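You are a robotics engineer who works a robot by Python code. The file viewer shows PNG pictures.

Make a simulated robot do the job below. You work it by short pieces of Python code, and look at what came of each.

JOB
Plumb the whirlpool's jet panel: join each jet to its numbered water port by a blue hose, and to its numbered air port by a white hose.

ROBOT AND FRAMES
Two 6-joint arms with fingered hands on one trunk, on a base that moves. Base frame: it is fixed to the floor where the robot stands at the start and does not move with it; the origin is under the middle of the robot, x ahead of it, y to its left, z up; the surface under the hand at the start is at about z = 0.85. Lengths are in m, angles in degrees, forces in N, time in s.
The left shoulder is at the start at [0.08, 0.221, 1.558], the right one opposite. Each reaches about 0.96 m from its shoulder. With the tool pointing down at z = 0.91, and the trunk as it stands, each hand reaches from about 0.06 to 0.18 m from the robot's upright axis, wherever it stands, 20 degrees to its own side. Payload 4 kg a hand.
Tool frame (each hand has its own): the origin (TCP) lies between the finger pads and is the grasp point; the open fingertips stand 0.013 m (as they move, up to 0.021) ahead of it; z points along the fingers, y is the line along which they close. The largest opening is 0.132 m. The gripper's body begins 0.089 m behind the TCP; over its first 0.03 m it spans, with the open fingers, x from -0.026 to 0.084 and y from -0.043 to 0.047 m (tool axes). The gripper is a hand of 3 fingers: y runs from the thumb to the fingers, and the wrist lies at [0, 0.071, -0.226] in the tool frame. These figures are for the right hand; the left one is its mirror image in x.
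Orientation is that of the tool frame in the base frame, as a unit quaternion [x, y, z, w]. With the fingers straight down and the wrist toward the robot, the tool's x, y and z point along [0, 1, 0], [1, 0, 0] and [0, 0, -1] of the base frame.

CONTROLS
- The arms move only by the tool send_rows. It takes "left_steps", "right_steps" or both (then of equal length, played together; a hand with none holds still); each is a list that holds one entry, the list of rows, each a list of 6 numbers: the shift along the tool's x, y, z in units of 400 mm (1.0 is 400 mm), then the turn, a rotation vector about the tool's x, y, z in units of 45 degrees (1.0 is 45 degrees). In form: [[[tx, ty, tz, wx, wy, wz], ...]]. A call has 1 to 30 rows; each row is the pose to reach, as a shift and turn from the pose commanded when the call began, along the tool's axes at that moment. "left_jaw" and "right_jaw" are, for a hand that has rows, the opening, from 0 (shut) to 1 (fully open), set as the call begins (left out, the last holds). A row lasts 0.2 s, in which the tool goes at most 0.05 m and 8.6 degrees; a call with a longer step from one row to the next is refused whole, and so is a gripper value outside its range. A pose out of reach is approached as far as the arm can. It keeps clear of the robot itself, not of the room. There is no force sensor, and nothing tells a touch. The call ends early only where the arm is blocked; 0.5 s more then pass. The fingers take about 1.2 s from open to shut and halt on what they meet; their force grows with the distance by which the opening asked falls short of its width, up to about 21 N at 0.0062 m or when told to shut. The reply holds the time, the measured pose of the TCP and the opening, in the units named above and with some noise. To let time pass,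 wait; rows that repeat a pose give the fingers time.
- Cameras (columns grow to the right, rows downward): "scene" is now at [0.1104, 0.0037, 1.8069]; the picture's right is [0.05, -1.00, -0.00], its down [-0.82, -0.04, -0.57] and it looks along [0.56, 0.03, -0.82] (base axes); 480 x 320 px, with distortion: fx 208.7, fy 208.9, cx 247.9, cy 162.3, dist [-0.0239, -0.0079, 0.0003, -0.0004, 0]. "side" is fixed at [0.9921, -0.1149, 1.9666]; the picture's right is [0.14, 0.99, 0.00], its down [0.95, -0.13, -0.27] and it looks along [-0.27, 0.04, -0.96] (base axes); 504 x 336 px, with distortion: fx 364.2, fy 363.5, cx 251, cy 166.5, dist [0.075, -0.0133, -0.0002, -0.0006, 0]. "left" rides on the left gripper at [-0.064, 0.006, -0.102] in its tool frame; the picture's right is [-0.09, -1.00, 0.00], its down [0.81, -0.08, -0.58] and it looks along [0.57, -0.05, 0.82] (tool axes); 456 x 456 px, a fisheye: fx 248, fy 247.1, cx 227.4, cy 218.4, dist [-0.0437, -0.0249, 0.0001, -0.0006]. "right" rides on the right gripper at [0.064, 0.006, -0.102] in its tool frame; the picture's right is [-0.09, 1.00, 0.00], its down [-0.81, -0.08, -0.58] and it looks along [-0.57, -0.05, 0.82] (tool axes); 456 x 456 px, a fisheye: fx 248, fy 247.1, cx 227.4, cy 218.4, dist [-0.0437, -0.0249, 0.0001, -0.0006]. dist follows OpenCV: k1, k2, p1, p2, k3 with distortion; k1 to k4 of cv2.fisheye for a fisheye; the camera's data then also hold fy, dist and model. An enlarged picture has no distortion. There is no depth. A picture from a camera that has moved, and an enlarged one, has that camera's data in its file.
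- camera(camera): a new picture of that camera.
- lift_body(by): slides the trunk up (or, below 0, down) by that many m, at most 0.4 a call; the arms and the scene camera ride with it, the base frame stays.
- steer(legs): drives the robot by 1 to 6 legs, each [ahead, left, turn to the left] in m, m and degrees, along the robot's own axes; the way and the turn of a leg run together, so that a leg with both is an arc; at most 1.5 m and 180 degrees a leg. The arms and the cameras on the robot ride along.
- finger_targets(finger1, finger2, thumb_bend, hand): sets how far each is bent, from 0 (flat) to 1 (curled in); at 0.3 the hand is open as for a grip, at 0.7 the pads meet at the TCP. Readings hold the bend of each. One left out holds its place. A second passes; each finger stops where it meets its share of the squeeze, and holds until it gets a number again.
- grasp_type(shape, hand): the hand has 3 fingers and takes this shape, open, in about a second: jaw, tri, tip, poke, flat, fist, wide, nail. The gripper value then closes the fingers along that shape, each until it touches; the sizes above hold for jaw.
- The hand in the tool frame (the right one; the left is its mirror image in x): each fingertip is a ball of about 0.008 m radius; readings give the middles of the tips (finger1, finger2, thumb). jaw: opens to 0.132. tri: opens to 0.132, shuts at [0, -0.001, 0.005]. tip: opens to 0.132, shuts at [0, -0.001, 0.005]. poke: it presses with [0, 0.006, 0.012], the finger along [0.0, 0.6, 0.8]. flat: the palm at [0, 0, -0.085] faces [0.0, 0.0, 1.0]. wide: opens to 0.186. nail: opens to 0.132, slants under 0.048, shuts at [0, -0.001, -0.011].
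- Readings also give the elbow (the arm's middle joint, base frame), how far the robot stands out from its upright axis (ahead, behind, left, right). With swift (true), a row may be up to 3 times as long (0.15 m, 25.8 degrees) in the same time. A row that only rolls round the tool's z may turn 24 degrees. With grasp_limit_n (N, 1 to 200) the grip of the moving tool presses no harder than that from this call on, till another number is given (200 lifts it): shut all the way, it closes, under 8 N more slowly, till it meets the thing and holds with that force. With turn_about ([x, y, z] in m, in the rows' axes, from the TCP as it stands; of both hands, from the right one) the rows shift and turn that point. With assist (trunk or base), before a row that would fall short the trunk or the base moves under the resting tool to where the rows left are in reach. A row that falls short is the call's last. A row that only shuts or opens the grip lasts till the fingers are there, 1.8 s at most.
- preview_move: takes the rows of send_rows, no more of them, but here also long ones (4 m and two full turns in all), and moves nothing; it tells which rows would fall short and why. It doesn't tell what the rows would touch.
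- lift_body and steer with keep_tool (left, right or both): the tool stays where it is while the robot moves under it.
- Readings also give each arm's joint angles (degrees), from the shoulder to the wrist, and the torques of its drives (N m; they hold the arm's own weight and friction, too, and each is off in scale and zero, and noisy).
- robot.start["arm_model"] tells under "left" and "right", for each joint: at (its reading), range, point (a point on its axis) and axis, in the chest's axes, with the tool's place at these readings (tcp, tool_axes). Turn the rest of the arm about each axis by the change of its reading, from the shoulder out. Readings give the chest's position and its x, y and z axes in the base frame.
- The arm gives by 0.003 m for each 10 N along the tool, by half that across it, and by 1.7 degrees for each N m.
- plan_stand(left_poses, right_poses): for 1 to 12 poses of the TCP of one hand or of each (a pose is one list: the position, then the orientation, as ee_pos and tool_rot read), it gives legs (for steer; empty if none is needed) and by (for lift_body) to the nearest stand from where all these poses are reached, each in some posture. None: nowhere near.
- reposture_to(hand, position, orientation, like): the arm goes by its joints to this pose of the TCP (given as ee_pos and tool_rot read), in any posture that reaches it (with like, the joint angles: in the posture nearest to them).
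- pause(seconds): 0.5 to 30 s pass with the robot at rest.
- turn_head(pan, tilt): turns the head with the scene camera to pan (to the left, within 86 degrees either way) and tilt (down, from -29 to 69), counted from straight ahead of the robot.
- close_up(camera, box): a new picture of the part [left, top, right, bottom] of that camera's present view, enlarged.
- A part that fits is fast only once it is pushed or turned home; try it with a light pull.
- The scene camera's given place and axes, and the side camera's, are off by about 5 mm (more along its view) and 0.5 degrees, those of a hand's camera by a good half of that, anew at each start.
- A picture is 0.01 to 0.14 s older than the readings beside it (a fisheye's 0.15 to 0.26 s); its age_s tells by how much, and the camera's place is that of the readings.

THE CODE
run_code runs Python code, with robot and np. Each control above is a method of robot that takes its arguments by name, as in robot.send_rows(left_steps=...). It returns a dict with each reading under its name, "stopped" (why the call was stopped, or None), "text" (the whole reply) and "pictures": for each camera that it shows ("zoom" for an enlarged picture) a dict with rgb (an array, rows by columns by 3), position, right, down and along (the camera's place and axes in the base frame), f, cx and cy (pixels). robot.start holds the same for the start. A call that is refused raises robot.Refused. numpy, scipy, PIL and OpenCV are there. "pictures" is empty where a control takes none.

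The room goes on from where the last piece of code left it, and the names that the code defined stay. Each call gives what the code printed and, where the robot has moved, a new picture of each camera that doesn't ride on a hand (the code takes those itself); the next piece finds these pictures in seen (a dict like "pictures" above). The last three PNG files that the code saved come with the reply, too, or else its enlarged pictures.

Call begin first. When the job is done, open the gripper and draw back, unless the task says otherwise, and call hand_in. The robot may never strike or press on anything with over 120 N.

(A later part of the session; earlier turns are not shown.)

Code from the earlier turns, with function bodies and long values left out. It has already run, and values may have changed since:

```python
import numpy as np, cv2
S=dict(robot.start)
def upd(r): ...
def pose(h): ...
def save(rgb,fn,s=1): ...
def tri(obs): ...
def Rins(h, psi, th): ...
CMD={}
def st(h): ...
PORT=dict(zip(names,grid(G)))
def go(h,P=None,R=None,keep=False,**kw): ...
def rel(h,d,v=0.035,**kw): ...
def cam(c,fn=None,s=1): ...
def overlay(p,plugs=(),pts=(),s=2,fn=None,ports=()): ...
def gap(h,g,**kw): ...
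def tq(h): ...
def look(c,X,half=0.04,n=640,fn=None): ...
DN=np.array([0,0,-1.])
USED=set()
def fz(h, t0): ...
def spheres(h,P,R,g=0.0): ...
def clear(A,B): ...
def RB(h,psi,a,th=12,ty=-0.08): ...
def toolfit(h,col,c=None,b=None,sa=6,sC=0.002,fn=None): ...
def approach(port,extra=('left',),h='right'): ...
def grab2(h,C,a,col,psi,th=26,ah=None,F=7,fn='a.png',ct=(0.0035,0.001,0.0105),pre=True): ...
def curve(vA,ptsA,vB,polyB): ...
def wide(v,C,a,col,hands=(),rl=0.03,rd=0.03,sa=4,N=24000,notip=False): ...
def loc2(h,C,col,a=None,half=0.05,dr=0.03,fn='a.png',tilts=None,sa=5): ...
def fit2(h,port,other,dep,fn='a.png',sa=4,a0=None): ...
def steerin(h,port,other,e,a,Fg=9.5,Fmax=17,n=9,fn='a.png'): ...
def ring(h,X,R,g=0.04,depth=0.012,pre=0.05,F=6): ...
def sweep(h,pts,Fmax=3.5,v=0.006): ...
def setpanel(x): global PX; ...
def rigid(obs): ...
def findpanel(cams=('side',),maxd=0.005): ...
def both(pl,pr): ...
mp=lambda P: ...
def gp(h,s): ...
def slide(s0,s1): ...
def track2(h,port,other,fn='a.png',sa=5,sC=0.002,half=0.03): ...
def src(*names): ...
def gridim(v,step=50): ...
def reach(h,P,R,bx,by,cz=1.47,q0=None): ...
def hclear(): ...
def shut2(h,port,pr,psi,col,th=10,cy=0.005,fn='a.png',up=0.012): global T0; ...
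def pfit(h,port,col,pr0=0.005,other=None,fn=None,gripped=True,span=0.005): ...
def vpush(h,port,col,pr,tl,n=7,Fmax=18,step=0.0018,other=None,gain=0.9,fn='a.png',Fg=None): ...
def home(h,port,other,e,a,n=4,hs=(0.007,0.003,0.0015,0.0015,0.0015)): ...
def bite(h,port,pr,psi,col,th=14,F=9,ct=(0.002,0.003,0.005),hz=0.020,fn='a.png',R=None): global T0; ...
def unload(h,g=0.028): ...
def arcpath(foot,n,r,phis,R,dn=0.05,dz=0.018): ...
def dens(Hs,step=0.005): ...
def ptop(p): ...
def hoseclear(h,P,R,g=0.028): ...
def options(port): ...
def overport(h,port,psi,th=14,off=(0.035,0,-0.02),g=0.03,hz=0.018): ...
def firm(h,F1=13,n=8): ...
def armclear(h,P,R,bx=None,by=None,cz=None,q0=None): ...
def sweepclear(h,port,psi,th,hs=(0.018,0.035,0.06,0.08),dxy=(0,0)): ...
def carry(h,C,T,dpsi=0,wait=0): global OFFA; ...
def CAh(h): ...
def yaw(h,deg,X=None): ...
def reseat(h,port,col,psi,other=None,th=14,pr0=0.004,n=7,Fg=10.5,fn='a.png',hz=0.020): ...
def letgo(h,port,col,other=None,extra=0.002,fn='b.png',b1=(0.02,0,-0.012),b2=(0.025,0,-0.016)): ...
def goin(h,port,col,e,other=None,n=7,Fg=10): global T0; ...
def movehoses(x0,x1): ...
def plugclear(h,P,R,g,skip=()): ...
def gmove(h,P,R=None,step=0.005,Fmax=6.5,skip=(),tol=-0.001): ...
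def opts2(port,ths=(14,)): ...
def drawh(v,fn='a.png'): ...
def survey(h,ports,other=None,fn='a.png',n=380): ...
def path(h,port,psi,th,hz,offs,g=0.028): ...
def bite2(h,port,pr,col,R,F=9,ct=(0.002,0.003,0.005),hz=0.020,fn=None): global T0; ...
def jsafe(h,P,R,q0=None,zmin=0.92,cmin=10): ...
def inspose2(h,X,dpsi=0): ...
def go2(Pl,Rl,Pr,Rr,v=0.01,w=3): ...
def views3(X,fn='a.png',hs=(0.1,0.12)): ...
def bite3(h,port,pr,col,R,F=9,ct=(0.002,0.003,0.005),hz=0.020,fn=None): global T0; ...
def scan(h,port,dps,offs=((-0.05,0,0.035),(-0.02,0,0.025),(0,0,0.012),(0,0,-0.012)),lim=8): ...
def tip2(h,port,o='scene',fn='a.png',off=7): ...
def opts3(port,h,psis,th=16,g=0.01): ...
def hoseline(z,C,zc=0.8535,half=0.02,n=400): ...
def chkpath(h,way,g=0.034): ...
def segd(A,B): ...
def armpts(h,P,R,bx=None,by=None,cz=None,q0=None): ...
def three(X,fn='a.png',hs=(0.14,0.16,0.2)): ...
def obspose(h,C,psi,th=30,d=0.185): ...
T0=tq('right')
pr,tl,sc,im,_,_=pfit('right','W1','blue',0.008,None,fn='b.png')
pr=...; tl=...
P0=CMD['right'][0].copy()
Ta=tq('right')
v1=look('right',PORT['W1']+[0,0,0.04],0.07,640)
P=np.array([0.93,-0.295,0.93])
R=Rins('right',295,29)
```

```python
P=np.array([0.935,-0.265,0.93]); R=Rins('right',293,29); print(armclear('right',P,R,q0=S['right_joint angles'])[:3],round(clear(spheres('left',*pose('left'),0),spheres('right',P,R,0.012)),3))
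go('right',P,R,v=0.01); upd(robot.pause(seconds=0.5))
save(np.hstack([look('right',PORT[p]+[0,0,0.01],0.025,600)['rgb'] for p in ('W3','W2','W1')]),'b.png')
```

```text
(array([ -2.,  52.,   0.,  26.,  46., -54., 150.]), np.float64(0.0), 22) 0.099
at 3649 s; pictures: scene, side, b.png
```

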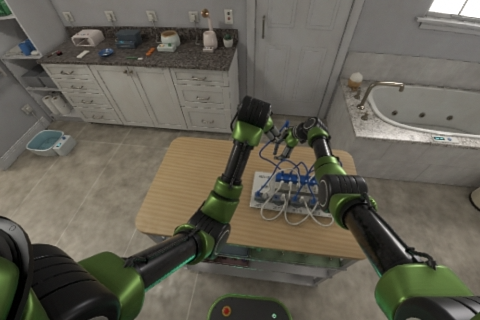

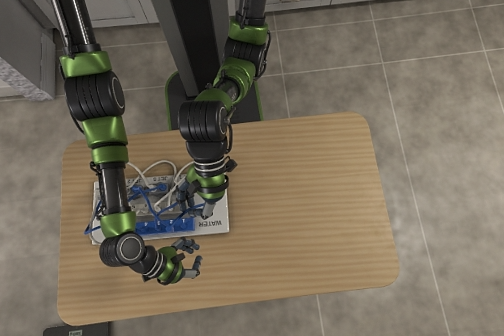

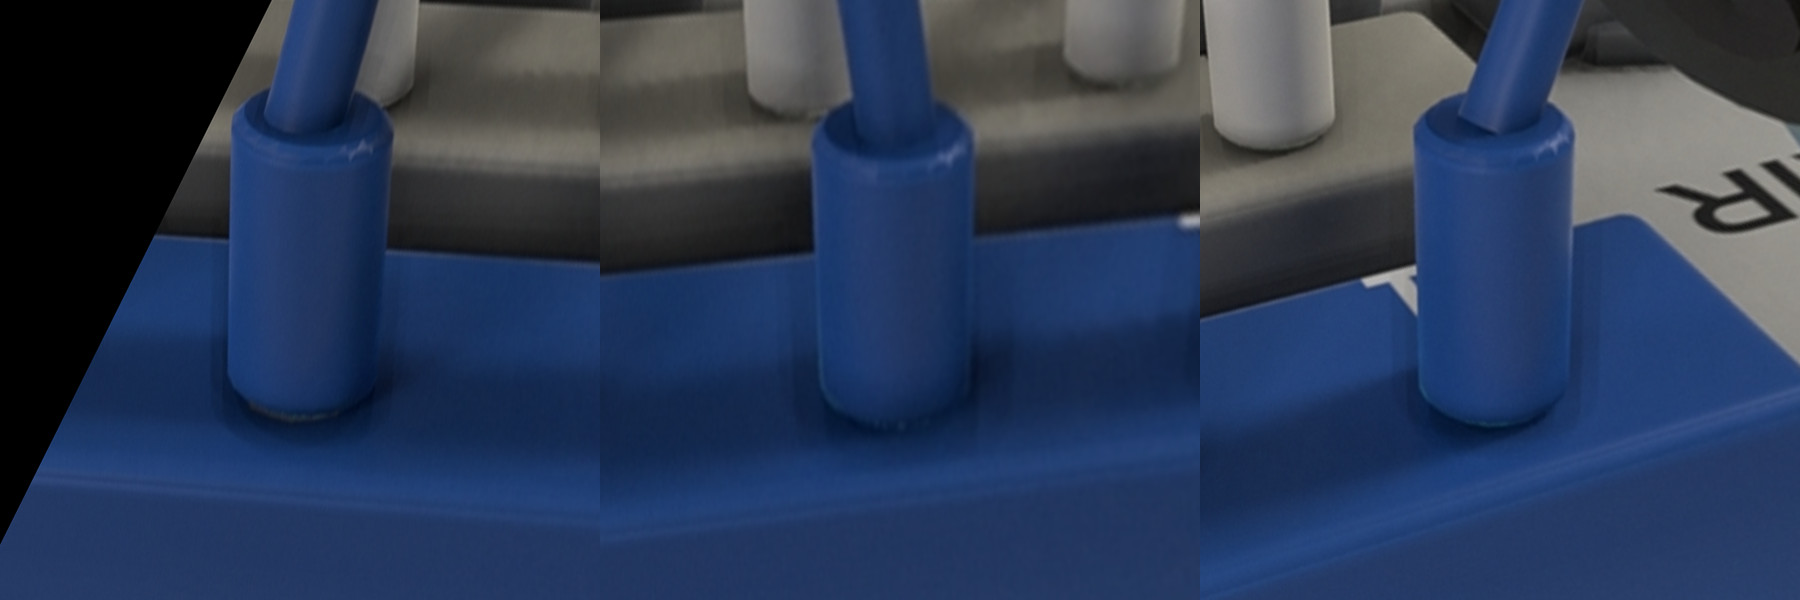

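```python
way=[([0.935,-0.33,1.0],Rins('right',300,25)),([0.935,-0.45,1.06],Rins('right',305,24)),([0.89,-0.58,1.08],Rins('right',310,22)),([0.80,-0.66,1.08],Rins('right',315,15))]
chkpath('right',way,0.012)
for P,R in way: go('right',P,R,v=0.025)
Pt=np.array([0.73,-0.58,1.15]); Rt=Rins('right',232,15)
q0=armclear('right',Pt,Rt)[0]; print(q0)
jsafe('right',Pt,Rt,q0=q0); gap('right',0.05,grasp_limit_n=10)
Ta=tq('left'); st('left')
go('left',[0.825,-0.255,1.145],Rins('left',97,21),v=0.008,w=2.5)
go('left',[0.80,-0.268,1.14],Rins('left',72,10),v=0.008,w=2.5); st('left'); print(fz('left',Ta), (np.array(S['left_fingertips'])*1000).round(1).tolist())
go('right',[0.74,-0.48,1.13],Rins('right',250,22),v=0.02); st('right')
X=np.array([0.80,-0.30,1.06]); V1=look('right',X,0.14,640); V2=look('scene',X,0.16,640)
save(np.hstack([gridim(V1),gridim(V2),look('side',X,0.2,640)['rgb']]),'a.png')
```

```text
[ 0.935 -0.33   1.   ] {} 0.103
[ 0.935 -0.45   1.06 ] {} 0.139
[ 0.89 -0.58  1.08] {} 0.219
[ 0.8  -0.66  1.08] {} 0.306
(True, array([  32.9264,   45.5104,    0.    ,   68.0117,   45.5487, -110.1398,  125.8362]), np.float64(4.860245448441248))
[  24.   24.    0.  123.    2. -104. -159.]
jgo [  24.   24.    0.  123.    2. -104. -159.] n 51 low 1.061 box [ 0.73   -0.7058  1.0776] [ 0.9196 -0.5425  1.2025]
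jsafe {'B4': 137, 'W3': 241, 'W4': 153, 'L5': 246, 'L2': 251, 'L1': 328, 'B5': 149, 'B3': 245, 'B2': 187, 'plug': 208} 0.246
right P [ 0.7298 -0.5826  1.1512] err [-0.2 -2.6  1.2] rot [-0.3  0.3  0.3] q [24.9, 23.9, 0.0, 123.1, 2.3, -104.9, -159.7] gap 0.0125
left P [ 0.8467 -0.236   1.1494] err [ 1.8597 -0.0368 -1.339 ] rot [-0.2 -0.   0.1] q [-23.3, 31.2, 0.0, 103.4, -15.5, -87.1, -121.6] gap 0.0
left P [ 0.7992 -0.2683  1.14  ] err [-0.8 -0.3  0. ] rot [-0.1  0.2  0. ] q [-26.5, 37.3, 0.0, 96.3, 2.6, -92.4, -167.2] gap 0.0
[ 0.8 -0.1 -1.4] [[-12.7, 6.9, 6.5], [12.2, 7.8, 5.8], [-0.5, -9.8, 5.5]]
right P [ 0.7406 -0.4785  1.1285] err [ 0.6  1.5 -1.5] rot [ 0.2 -0.2 -0. ] q [17.9, 18.7, 0.0, 124.7, 15.3, -100.0, -160.5] gap 0.05
at 3677 s; pictures: scene, side, a.png
```

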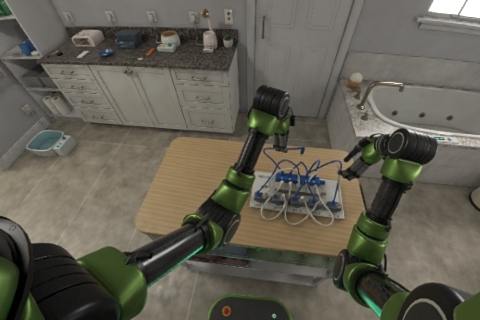

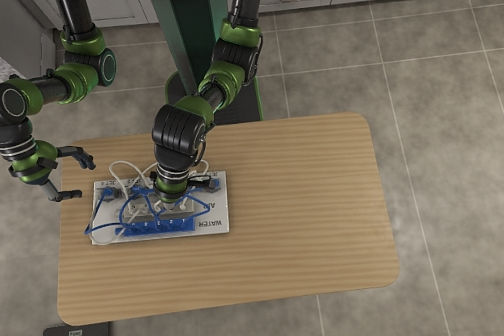

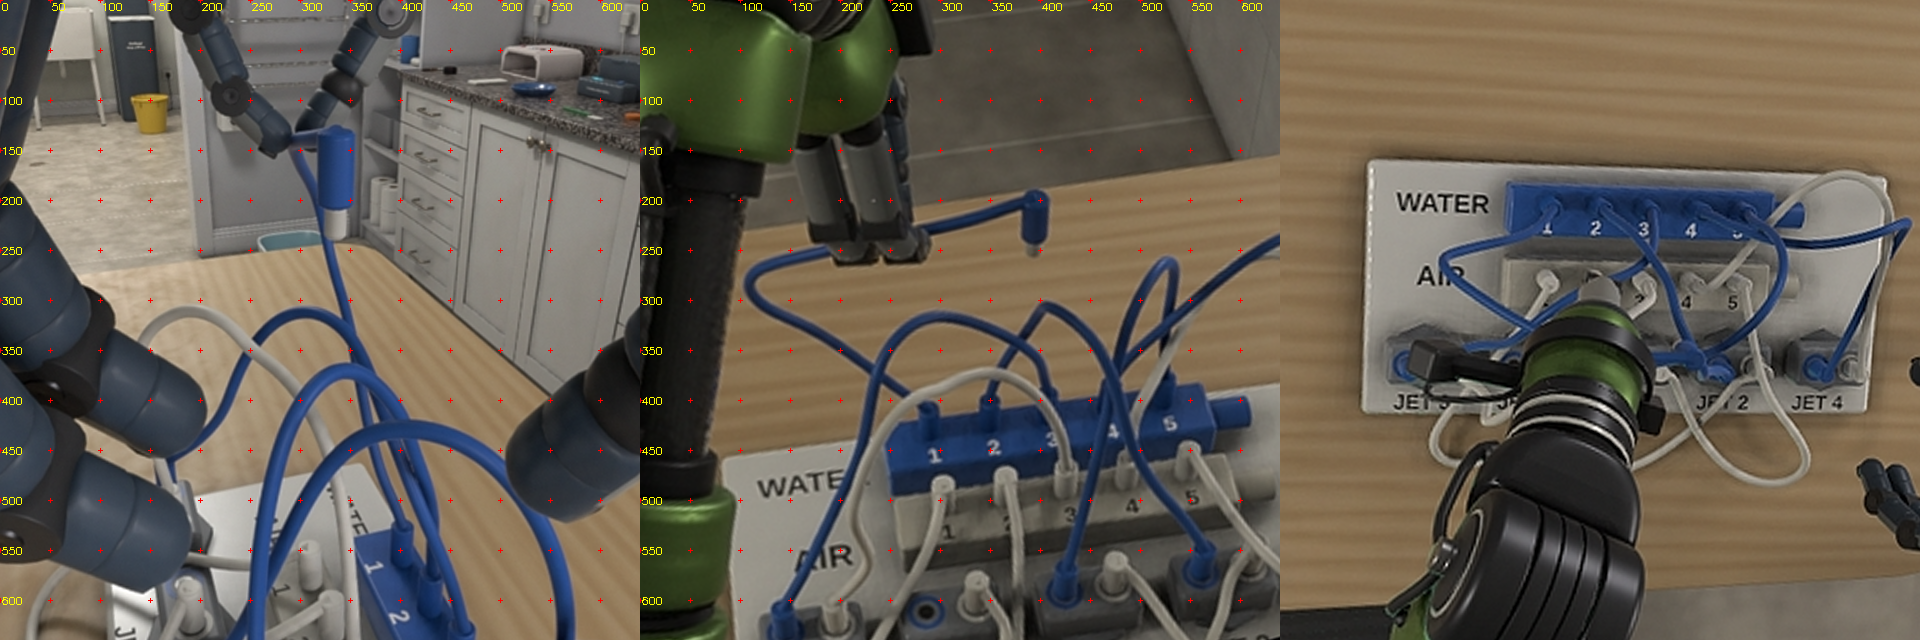

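```python
CB,res=tri([(V1,(336,168)),(V2,(395,218))]); print(CB,res)
Rg=RB('right',268,DN,24,0.0); Pg=CB-Rg@[0.004,0.001,0.0105]+Rg@[0.05,0,-0.02]
gap('right',0.034,grasp_limit_n=10)
chkpath('right',[(Pg,Rg)])
go('right',Pg,Rg,v=0.015); upd(robot.pause(seconds=0.6))
C,a=loc2('right',CB,'blue',fn='b.png')
grab2('right',C,a,'blue',268,th=24,F=6.5,ct=(0.004,0.001,0.0105))
st('right')
scan('right','J1w',(-38,-30,-22,-14),offs=((-0.03,-0.02,0.12),(-0.02,-0.015,0.06),(0,0,0.012),(0,0,-0.012)))
```

```text
[ 0.7925 -0.3342  1.1355] [0.0009 0.0009]
[ 0.792 -0.389  1.145] {} 0.083
(True, array([   8.0934,   27.2432,    0.    ,  112.2938,   22.0469,  -97.9282, -165.2931]), np.float64(6.706886880851641))
found 27.0 27.5 [ 0.7928 -0.3345  1.1349] [-0.009 -0.03  -1.   ] [(109, 0.01)]
clear 0.031
found 25.4 25.9 [ 0.7918 -0.3341  1.1358] [-0.005 -0.015 -1.   ] [(103, 0.02)]
grip err [ 3.5 -1.9 -0.7] [0.43 0.   0.9 ] 29.0 [(95, 0.01)]
grip err [-0.4 -1.4  1.1] [0.43 0.   0.91] 30.8 [(98, 0.01)]
[[12.0, 5.5, 6.2], [-11.7, 4.8, 6.2], [0.0, -14.8, 3.9]]
  hold [ 2.6 -0.3 11.9] [ 0.29 -0.01  0.96] 10.4 [(48, 0.01)] [12.2 13.  14.5]
right P [ 0.7948 -0.3367  1.1475] err [0. 0. 0.] rot [0. 0. 0.] q [1.8, 26.7, 0.0, 114.0, 18.1, -97.3, -161.0] gap 0.0028
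-38 [{}, {}, {'W3': 6}, {'plug': 6}] open {'plug': 7} (array([ -20.,    3.,    0.,  106.,  -28.,  -76., -114.]), np.float64(0.0), 39)
-30 [{}, {}, {}, {}] open {} (array([ -19.,    3.,    0.,  106.,  -22.,  -73., -123.]), np.float64(0.0), 41)
-22 [{}, {}, {'W3': 7}, {}] open {} (array([ -17.,    3.,    0.,  106.,  -15.,  -70., -132.]), np.float64(0.0), 40)
-14 [{}, {}, {'W3': 3}, {'W3': 5}] open {'W3': 5} (array([ -15.,    3.,    0.,  106.,   -9.,  -68., -142.]), np.float64(0.0), 30)
at 3688 s; pictures: scene, side, b.png, a.png
```

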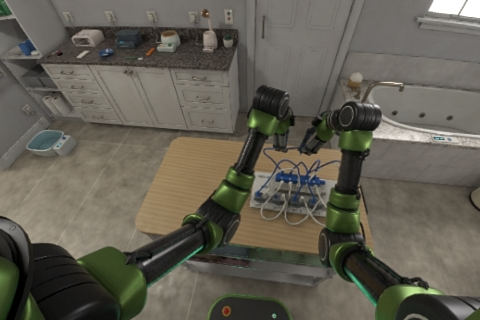

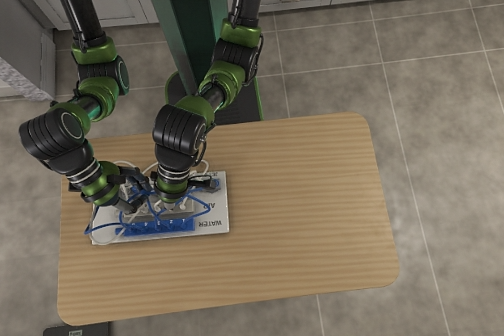

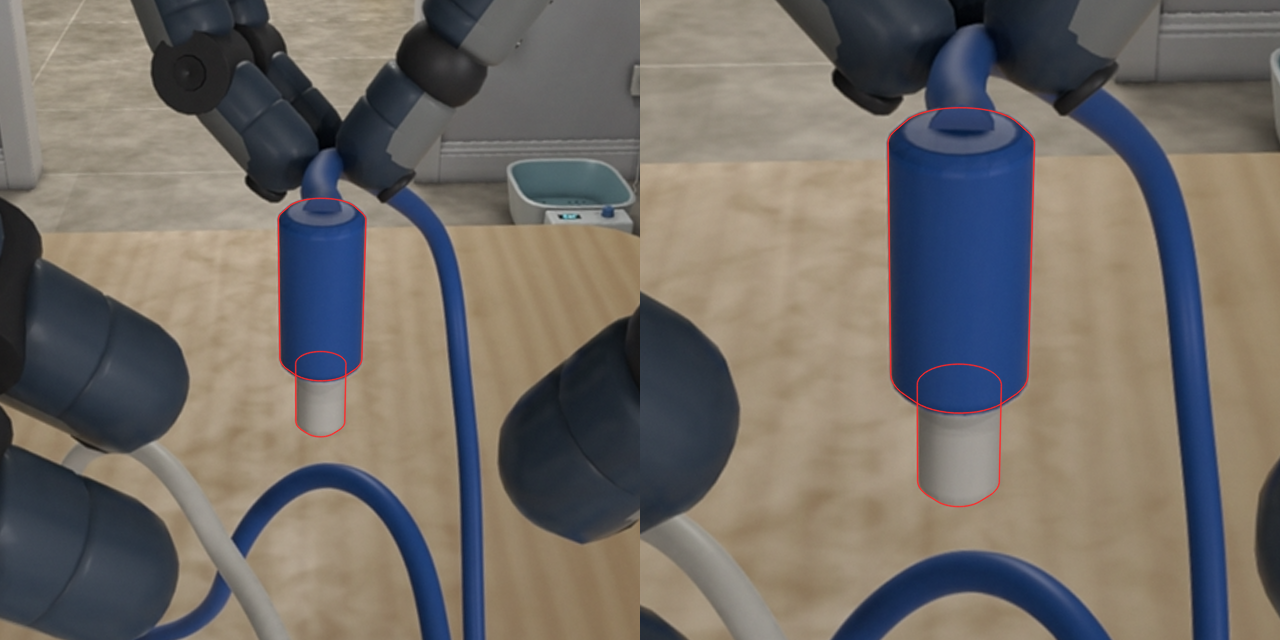

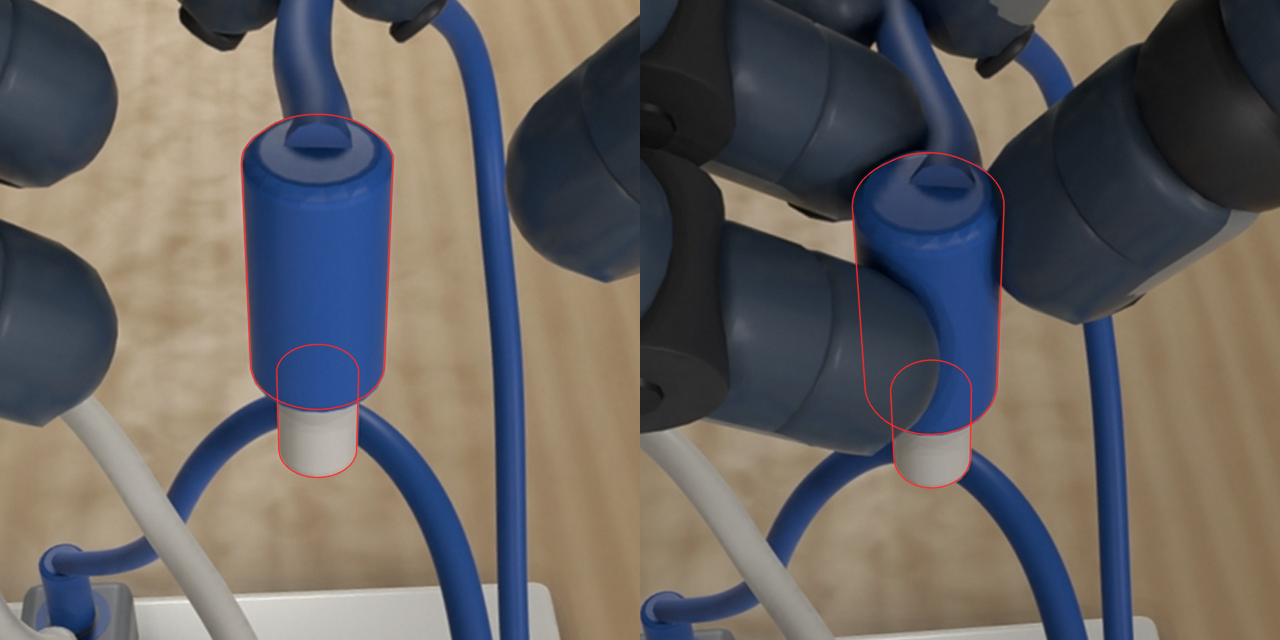

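```python
gap('left',0.055,grasp_limit_n=10); upd(robot.pause(seconds=0.5))
rel('left',[0.003,0.025,0.07],v=0.008)
v,C,a=toolfit('right','blue')
go('left',[0.74,-0.12,1.23],Rins('left',105,20),v=0.02)
v1=look('scene',[0.79,-0.30,1.03],0.16,640)
Ta=tq('right')
P,R=inspose2('right',[0.755,-0.36,1.125],-12); go('right',P,R,v=0.008); print(fz('right',Ta))
v2=look('scene',[0.79,-0.30,1.03],0.16,640)
save(np.hstack([v1['rgb'],v2['rgb'],look('side',[0.79,-0.30,1.03],0.2,640)['rgb']]),'a.png')
v,C,a=toolfit('right','blue'); save(overlay(v,[(C,a,'blue')],s=1),'b.png')
```

```text
hold [ 2.3  0.  13. ] [ 0.28 -0.05  0.96] 12.7 [(61, 0.01)] [13.5 12.4 15.3]
[-0.6  0.7  2.5]
  hold [ 2.4 -1.4 14. ] [ 0.3  -0.04  0.95] 10.8 [(61, 0.04)] [14.6 12.6 13.9]
at 3697 s; pictures: scene, side, a.png, b.png
```

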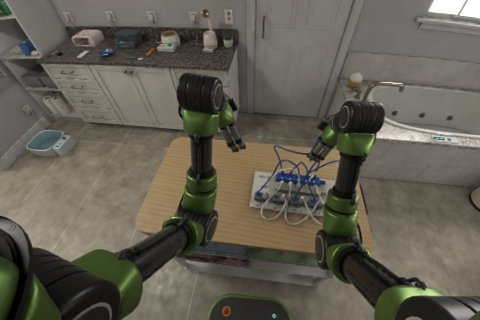

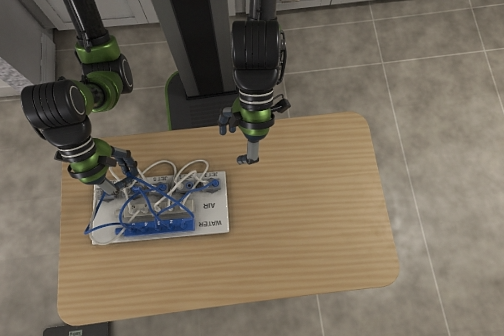

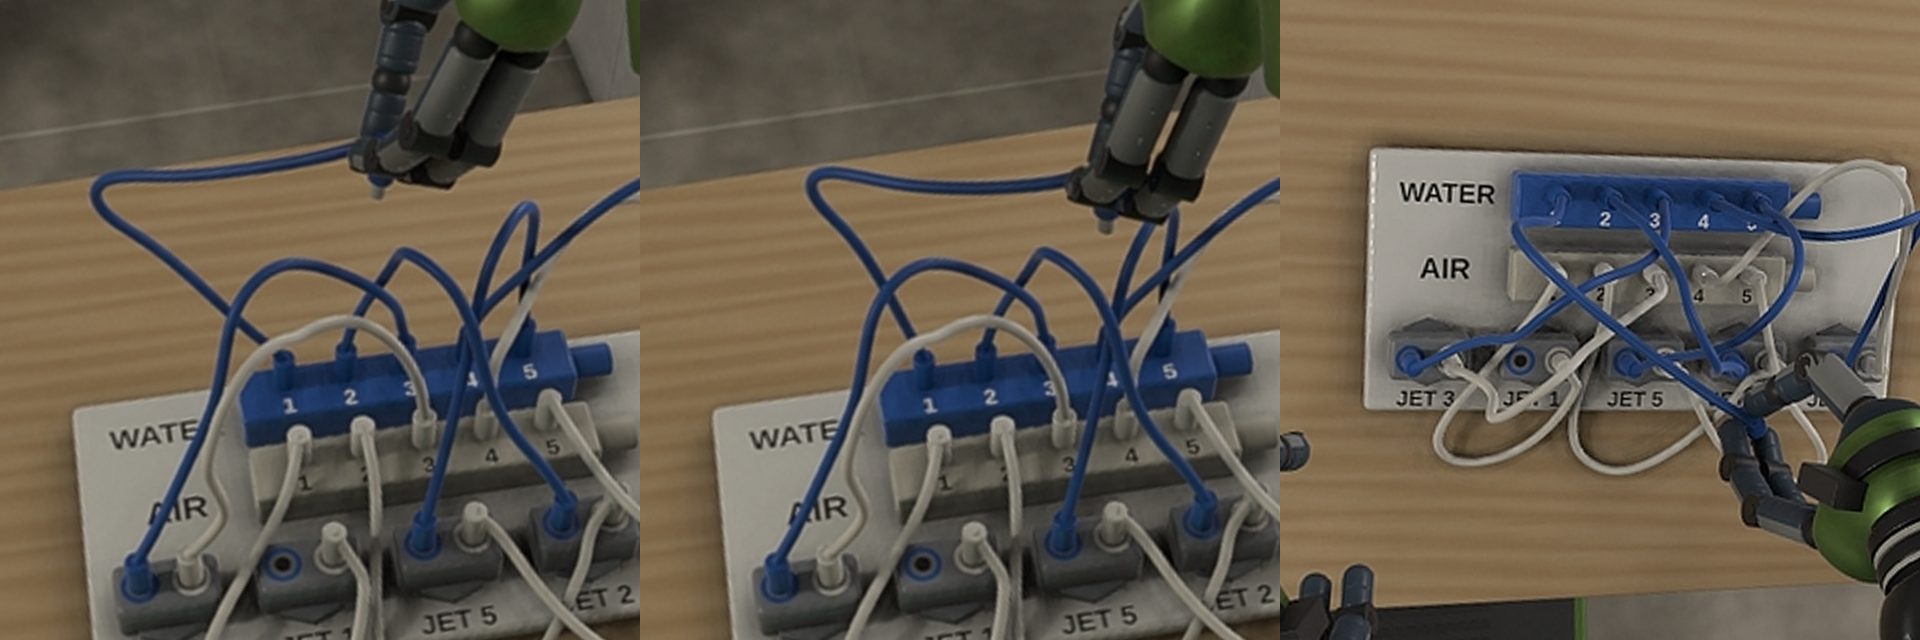

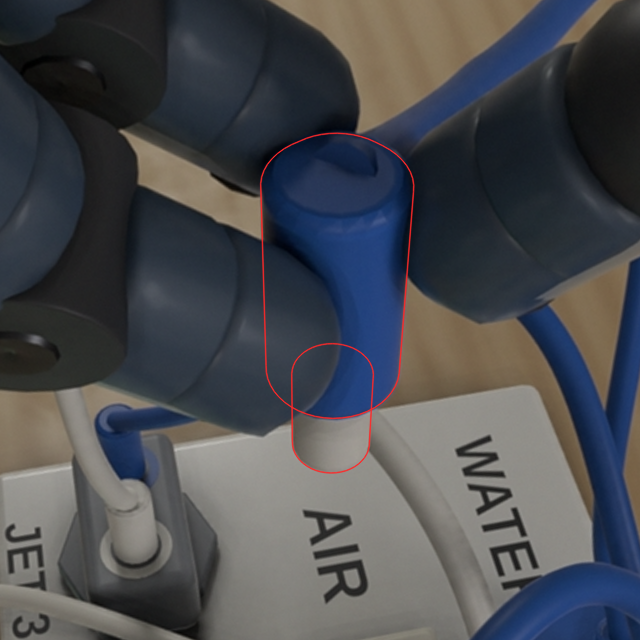

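```python
Ta=tq('right')
P,R=inspose2('right',[0.70,-0.325,1.09],-18); chkpath('right',[(P,R)],0.004); go('right',P,R,v=0.008); print(fz('right',Ta))
v1=look('scene',[0.78,-0.29,1.02],0.15,640); va,C,a=toolfit('right','blue'); i1=overlay(va,[(C,a,'blue')],s=1)
P,R=inspose2('right',[0.70,-0.295,1.01],0); chkpath('right',[(P,R)],0.004); gmove('right',P,R,step=0.01); print(fz('right',Ta)); st('right')
save(np.hstack([v1['rgb'],look('scene',[0.78,-0.29,1.02],0.15,640)['rgb'],look('side',[0.78,-0.29,1.02],0.16,640)['rgb']]),'a.png')
v,C,a=toolfit('right','blue'); save(np.hstack([i1,overlay(v,[(C,a,'blue')],s=1),cv2.resize(cam('right')['rgb'],(640,640))]),'b.png'); print((np.array(S['right_fingertips'])*1000).round(1).tolist())
```

```text
[ 0.698 -0.326  1.129] {} 0.16
(True, array([ -10.3592,   15.0864,    0.    ,  132.3333,  -15.1662, -108.2343, -140.1417]), np.float64(6.765696308118123))
[-1.   0.2  3.4]
  hold [ 1.7 -1.9 11.9] [ 0.31 -0.04  0.95] 8.9 [(52, 0.03)] [15.  12.8 13.2]
[ 0.698 -0.296  1.047] {} 0.14
(True, array([ -14.934 ,    5.8461,    0.    ,  126.3244,  -17.0137,  -93.9677, -132.5699]), np.float64(8.408591276090405))
[-0.   0.8  0.6]
right P [ 0.7004 -0.297   1.0453] err [ 2.7714 -1.0122 -1.594 ] rot [-0.  -0.5  0.2] q [-15.0, 5.2, 0.0, 126.9, -17.2, -93.2, -132.7] gap 0.0024
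  hold [ 3.3 -0.3 12.6] [0.34 0.   0.94] 6.6 [(51, 0.09)] [13.1 12.6 13.1]
[[11.9, 7.6, 6.0], [-11.9, 4.6, 4.9], [0.0, -13.4, 4.4]]
at 3707 s; pictures: scene, side, a.png, b.png
```

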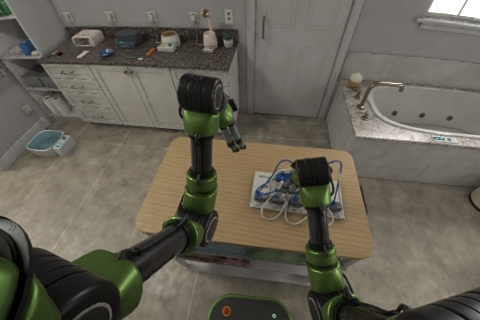

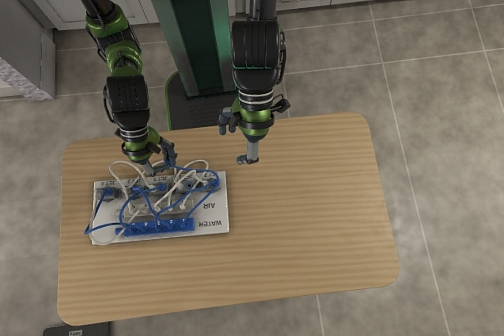

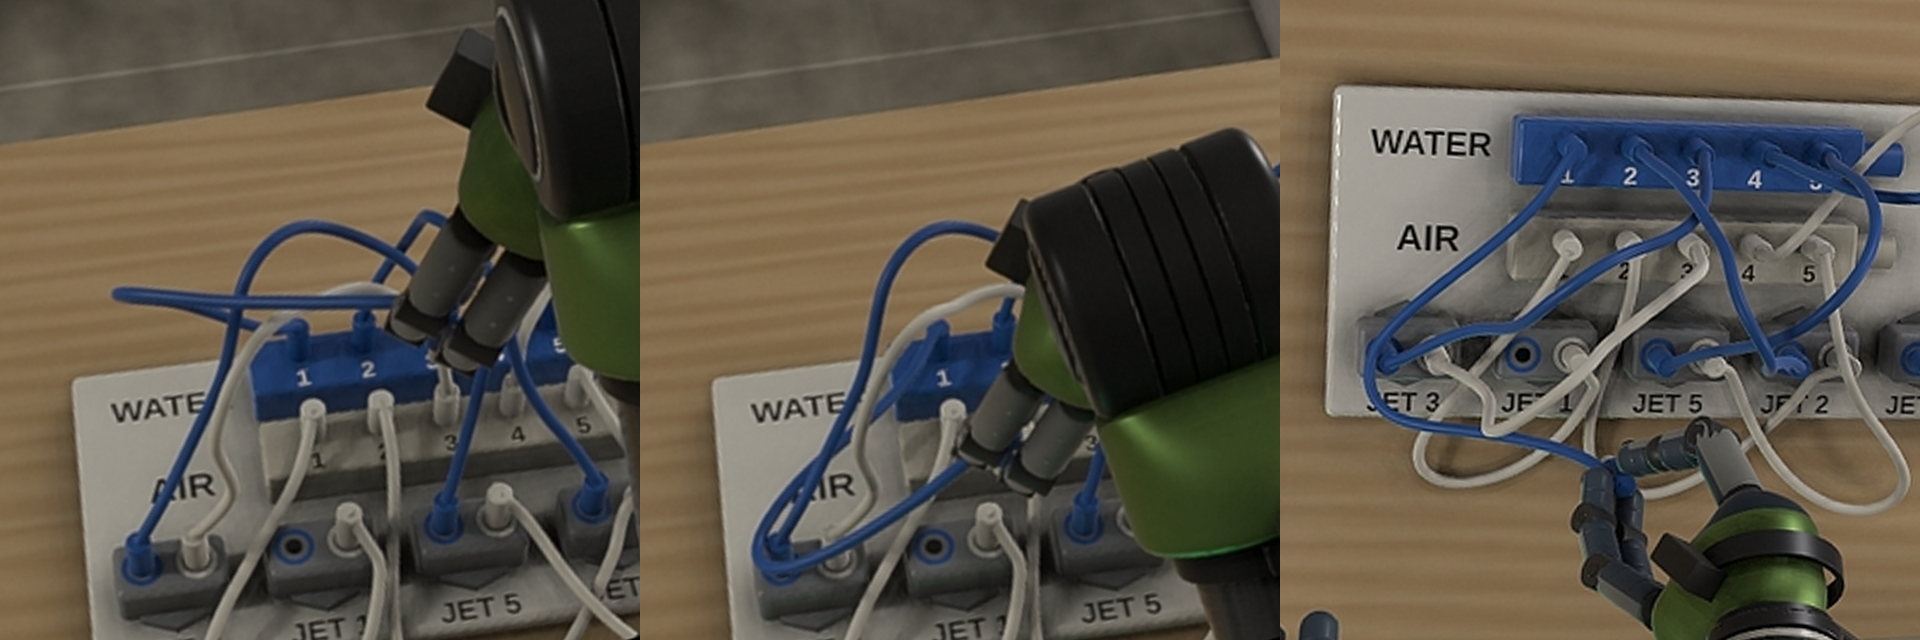

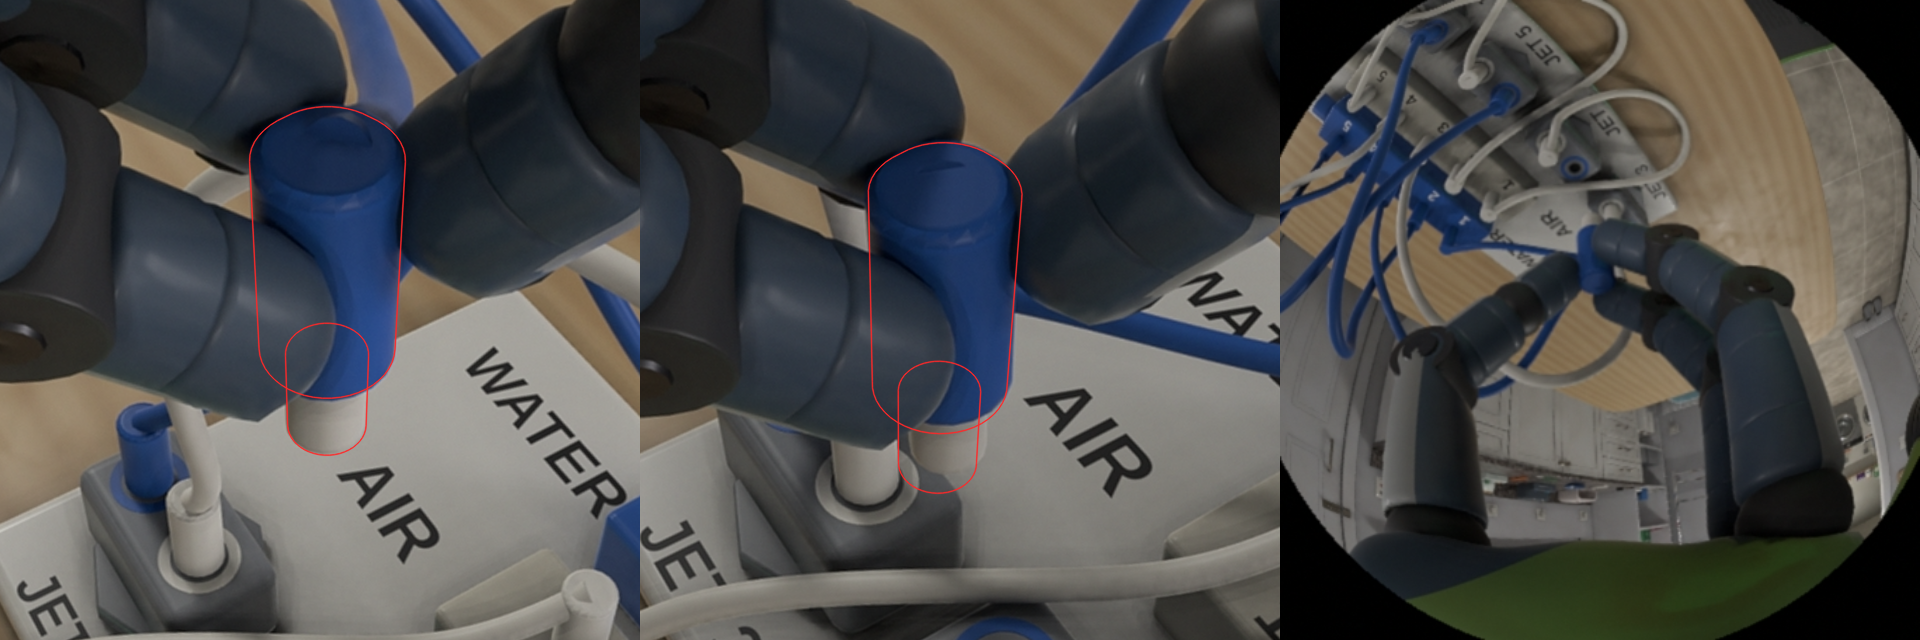

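```python
for psi in (135,145,155):
    Po,Ro=obspose('left',PORT['J1w']+[0,0,0.02],psi); P,R=inspose2('right',PORT['J1w']+[0,0,0.0],0)
    ql,el,Ll=armpts('left',Po,Ro); qr,er,Lr=armpts('right',P,R)
    print(psi,Po.round(3),ql.round(),round(el,3),round(segd(Ll,Lr),3),round(clear(spheres('left',Po,Ro,0.09),spheres('right',P,R,0.004)),3))
Po,Ro=obspose('left',PORT['J1w']+[0,0,0.02],145); gap('left',0.09,grasp_limit_n=10)
way=[([0.66,-0.09,1.12],Rins('left',122,25)),([0.60,-0.13,1.03],Rins('left',138,29)),(Po,Ro)]; chkpath('left',way,0.09)
Ta=tq('right')
P,R=inspose2('right',[0.705,-0.278,0.965],0); gmove('right',P,R,step=0.008); print(fz('right',Ta))
for P,R in way: go('left',P,R,v=0.02)
X=np.array([0.73,-0.24,0.94])
save(np.hstack([look('left',X,0.08,640)['rgb'],look('scene',X,0.1,640)['rgb'],look('side',X,0.12,640)['rgb']]),'a.png')
v,C,a=toolfit('right','blue'); save(np.hstack([overlay(v,[(C,a,'blue')],s=1),look('right',X,0.08,640)['rgb']]),'b.png'); print((np.array(S['right_fingertips'])*1000).round(1).tolist())
```

```text
135 [ 0.604 -0.149  0.99 ] [-35. -15.   0. 133. -34. -82. -96.] 0.0 0.226 0.109
145 [ 0.585 -0.174  0.99 ] [-46. -13.   0. 131. -45. -94. -82.] 0.0 0.193 0.099
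155 [ 0.571 -0.201  0.99 ] [ -54.   -8.    0.  127.  -51. -107.  -71.] 0.0 0.157 0.086
[ 0.66 -0.09  1.12] {} 0.13
[ 0.6  -0.13  1.03] {} 0.114
[ 0.585 -0.174  0.99 ] {} 0.113
(True, array([-45.5538, -13.152 ,   0.    , 131.1264, -44.5273, -94.4736, -82.1527]), np.float64(1.56759985993925))
[-0.5  0.   0.4]
  hold [ 1.9 -1.7 12.2] [ 0.26 -0.04  0.96] 12.7 [(55, 0.02)] [14.5 12.8 12.1]
[[11.9, 7.6, 6.0], [-11.9, 4.6, 4.9], [0.0, -13.4, 4.4]]
at 3718 s; pictures: scene, side, a.png, b.png
```

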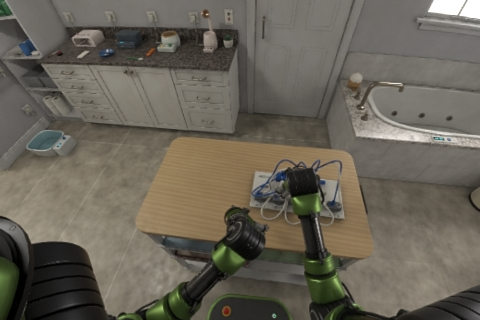

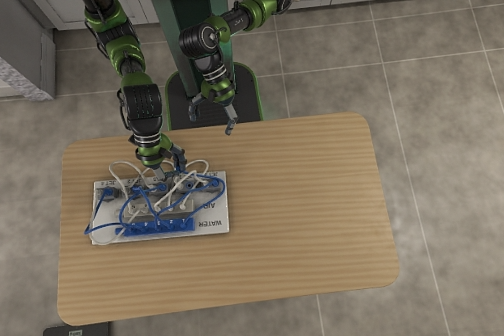

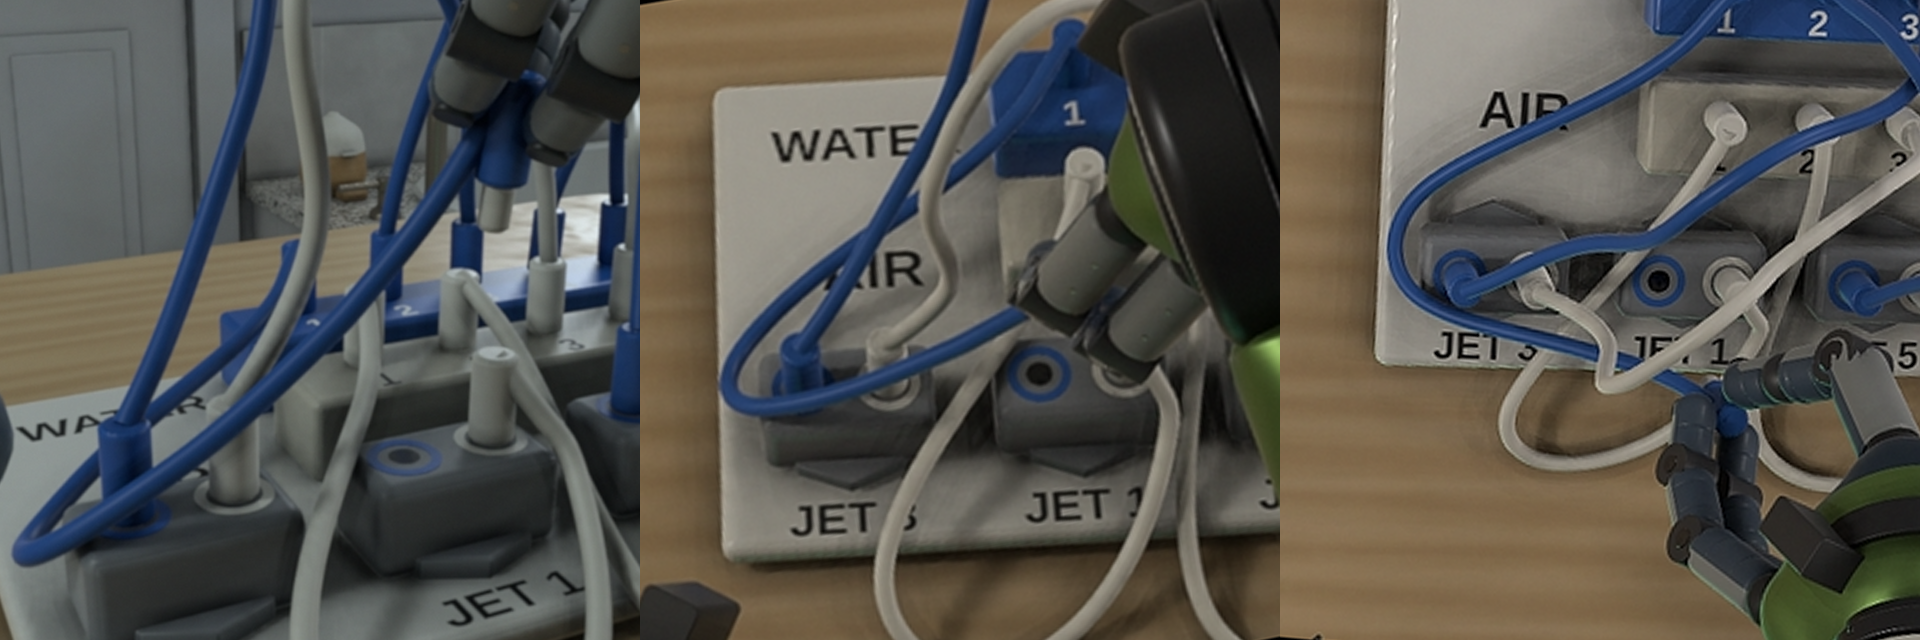

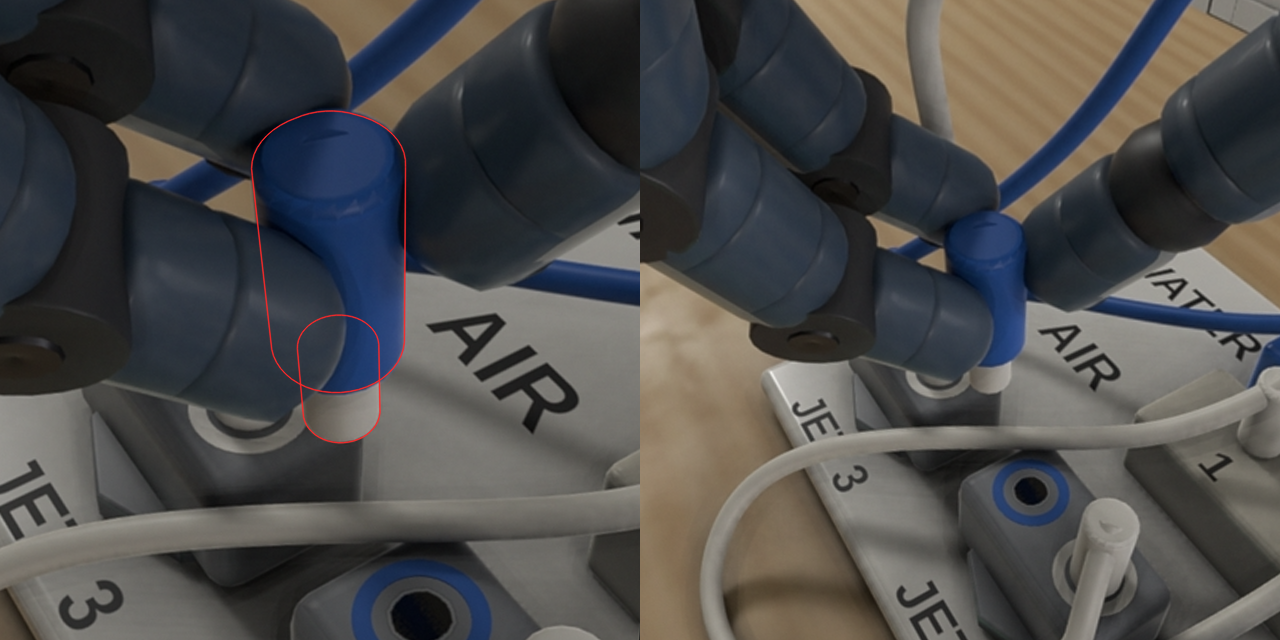

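```python
Ta=tq('right')
P,R=inspose2('right',PORT['J1w']+[-0.012,-0.003,0.035],0); gmove('right',P,R,step=0.007); print(fz('right',Ta))
P,R=inspose2('right',PORT['J1w']+[-0.001,0,0.015],0); gmove('right',P,R,step=0.005); print(fz('right',Ta))
upd(robot.pause(seconds=0.5))
e,a=track2('right','J1w','left')
X=np.array([0.73,-0.24,0.92])
save(np.hstack([look('left',X,0.08,640)['rgb'],look('side',X,0.12,640)['rgb']]),'b.png')
```

```text
[-0.5  0.   0.2]
[-0.4 -0.1 -0.6]
tip-port [ 0.3  0.5 15. ] a [ 0.018  0.043 -0.999] 19.7 [(53, 0.03), (52, 0.0)] hold [ 2.  -2.7 12.2] [ 0.22 -0.04  0.98] [None, None]
at 3726 s; pictures: scene, side, a.png, b.png
```

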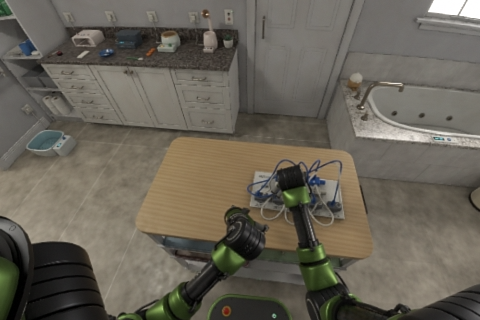

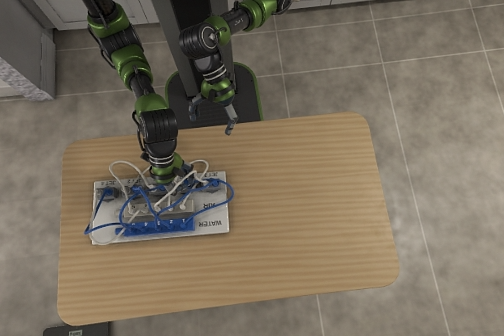

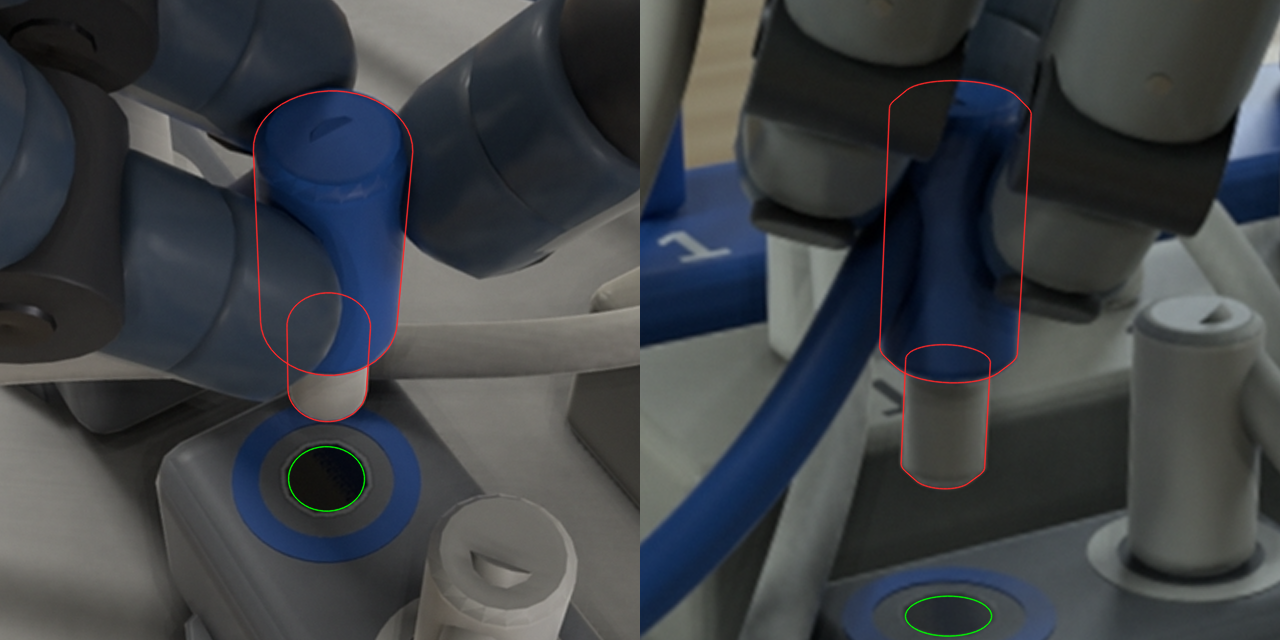

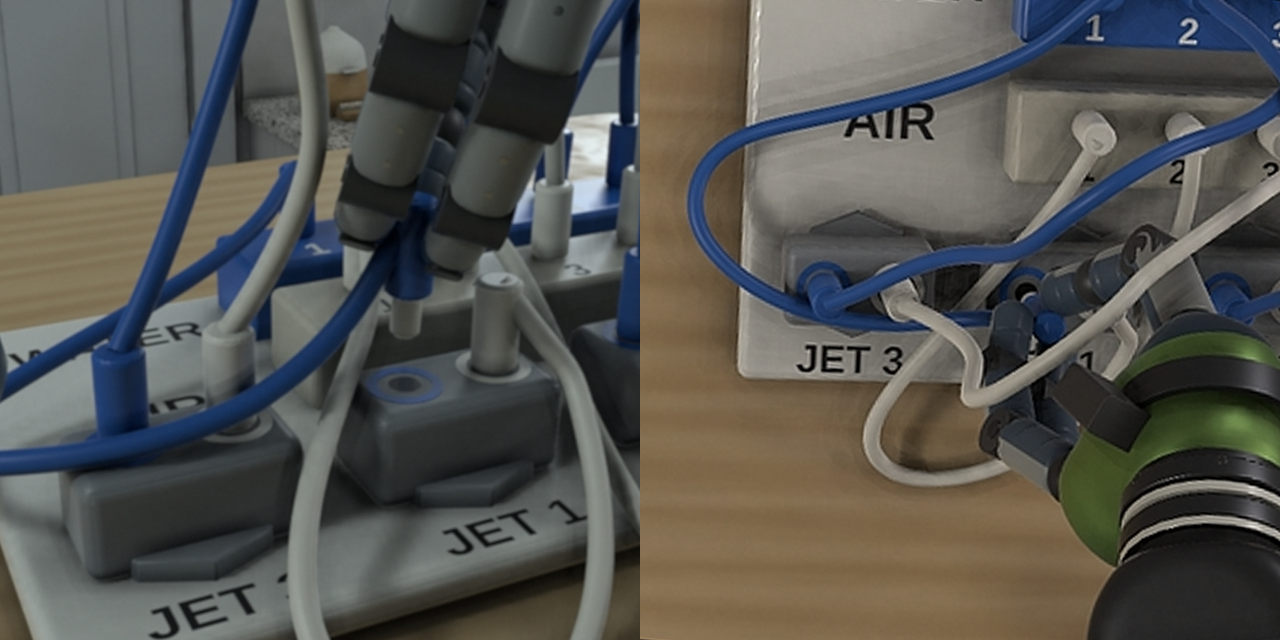

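```python
e,a=home('right','J1w','left',e,a,n=4,hs=(0.007,0.003,0.0018,0.0018)); print(fz('right',Ta),(np.array(S['right_fingertips'])*1000).round(1).tolist())
```

```text
tip-port [-0.8  0.1  5.8] a [-0.01   0.005 -1.   ] 18.9 [(50, 0.06), (54, 0.01)] hold [ 2.7 -2.3 13.3] [ 0.22 -0.02  0.98] [([0.7, -0.2], 0.35), ([0.0, 0.1], 0.41)]
tip-port [0.3 0.3 3.2] a [-0.001  0.02  -1.   ] 14.0 [(53, 0.02), (53, 0.07)] hold [ 2.5 -2.7 13.2] [ 0.2  -0.02  0.98] [([0.7, -0.8], 0.34), ([-0.5, 1.5], 0.34)]
[ 0.4  0.2 -1.5] [[12.1, 5.8, 6.3], [-11.9, 4.6, 4.9], [0.0, -13.4, 4.4]]
at 3729 s; pictures: scene, side, a.png
```

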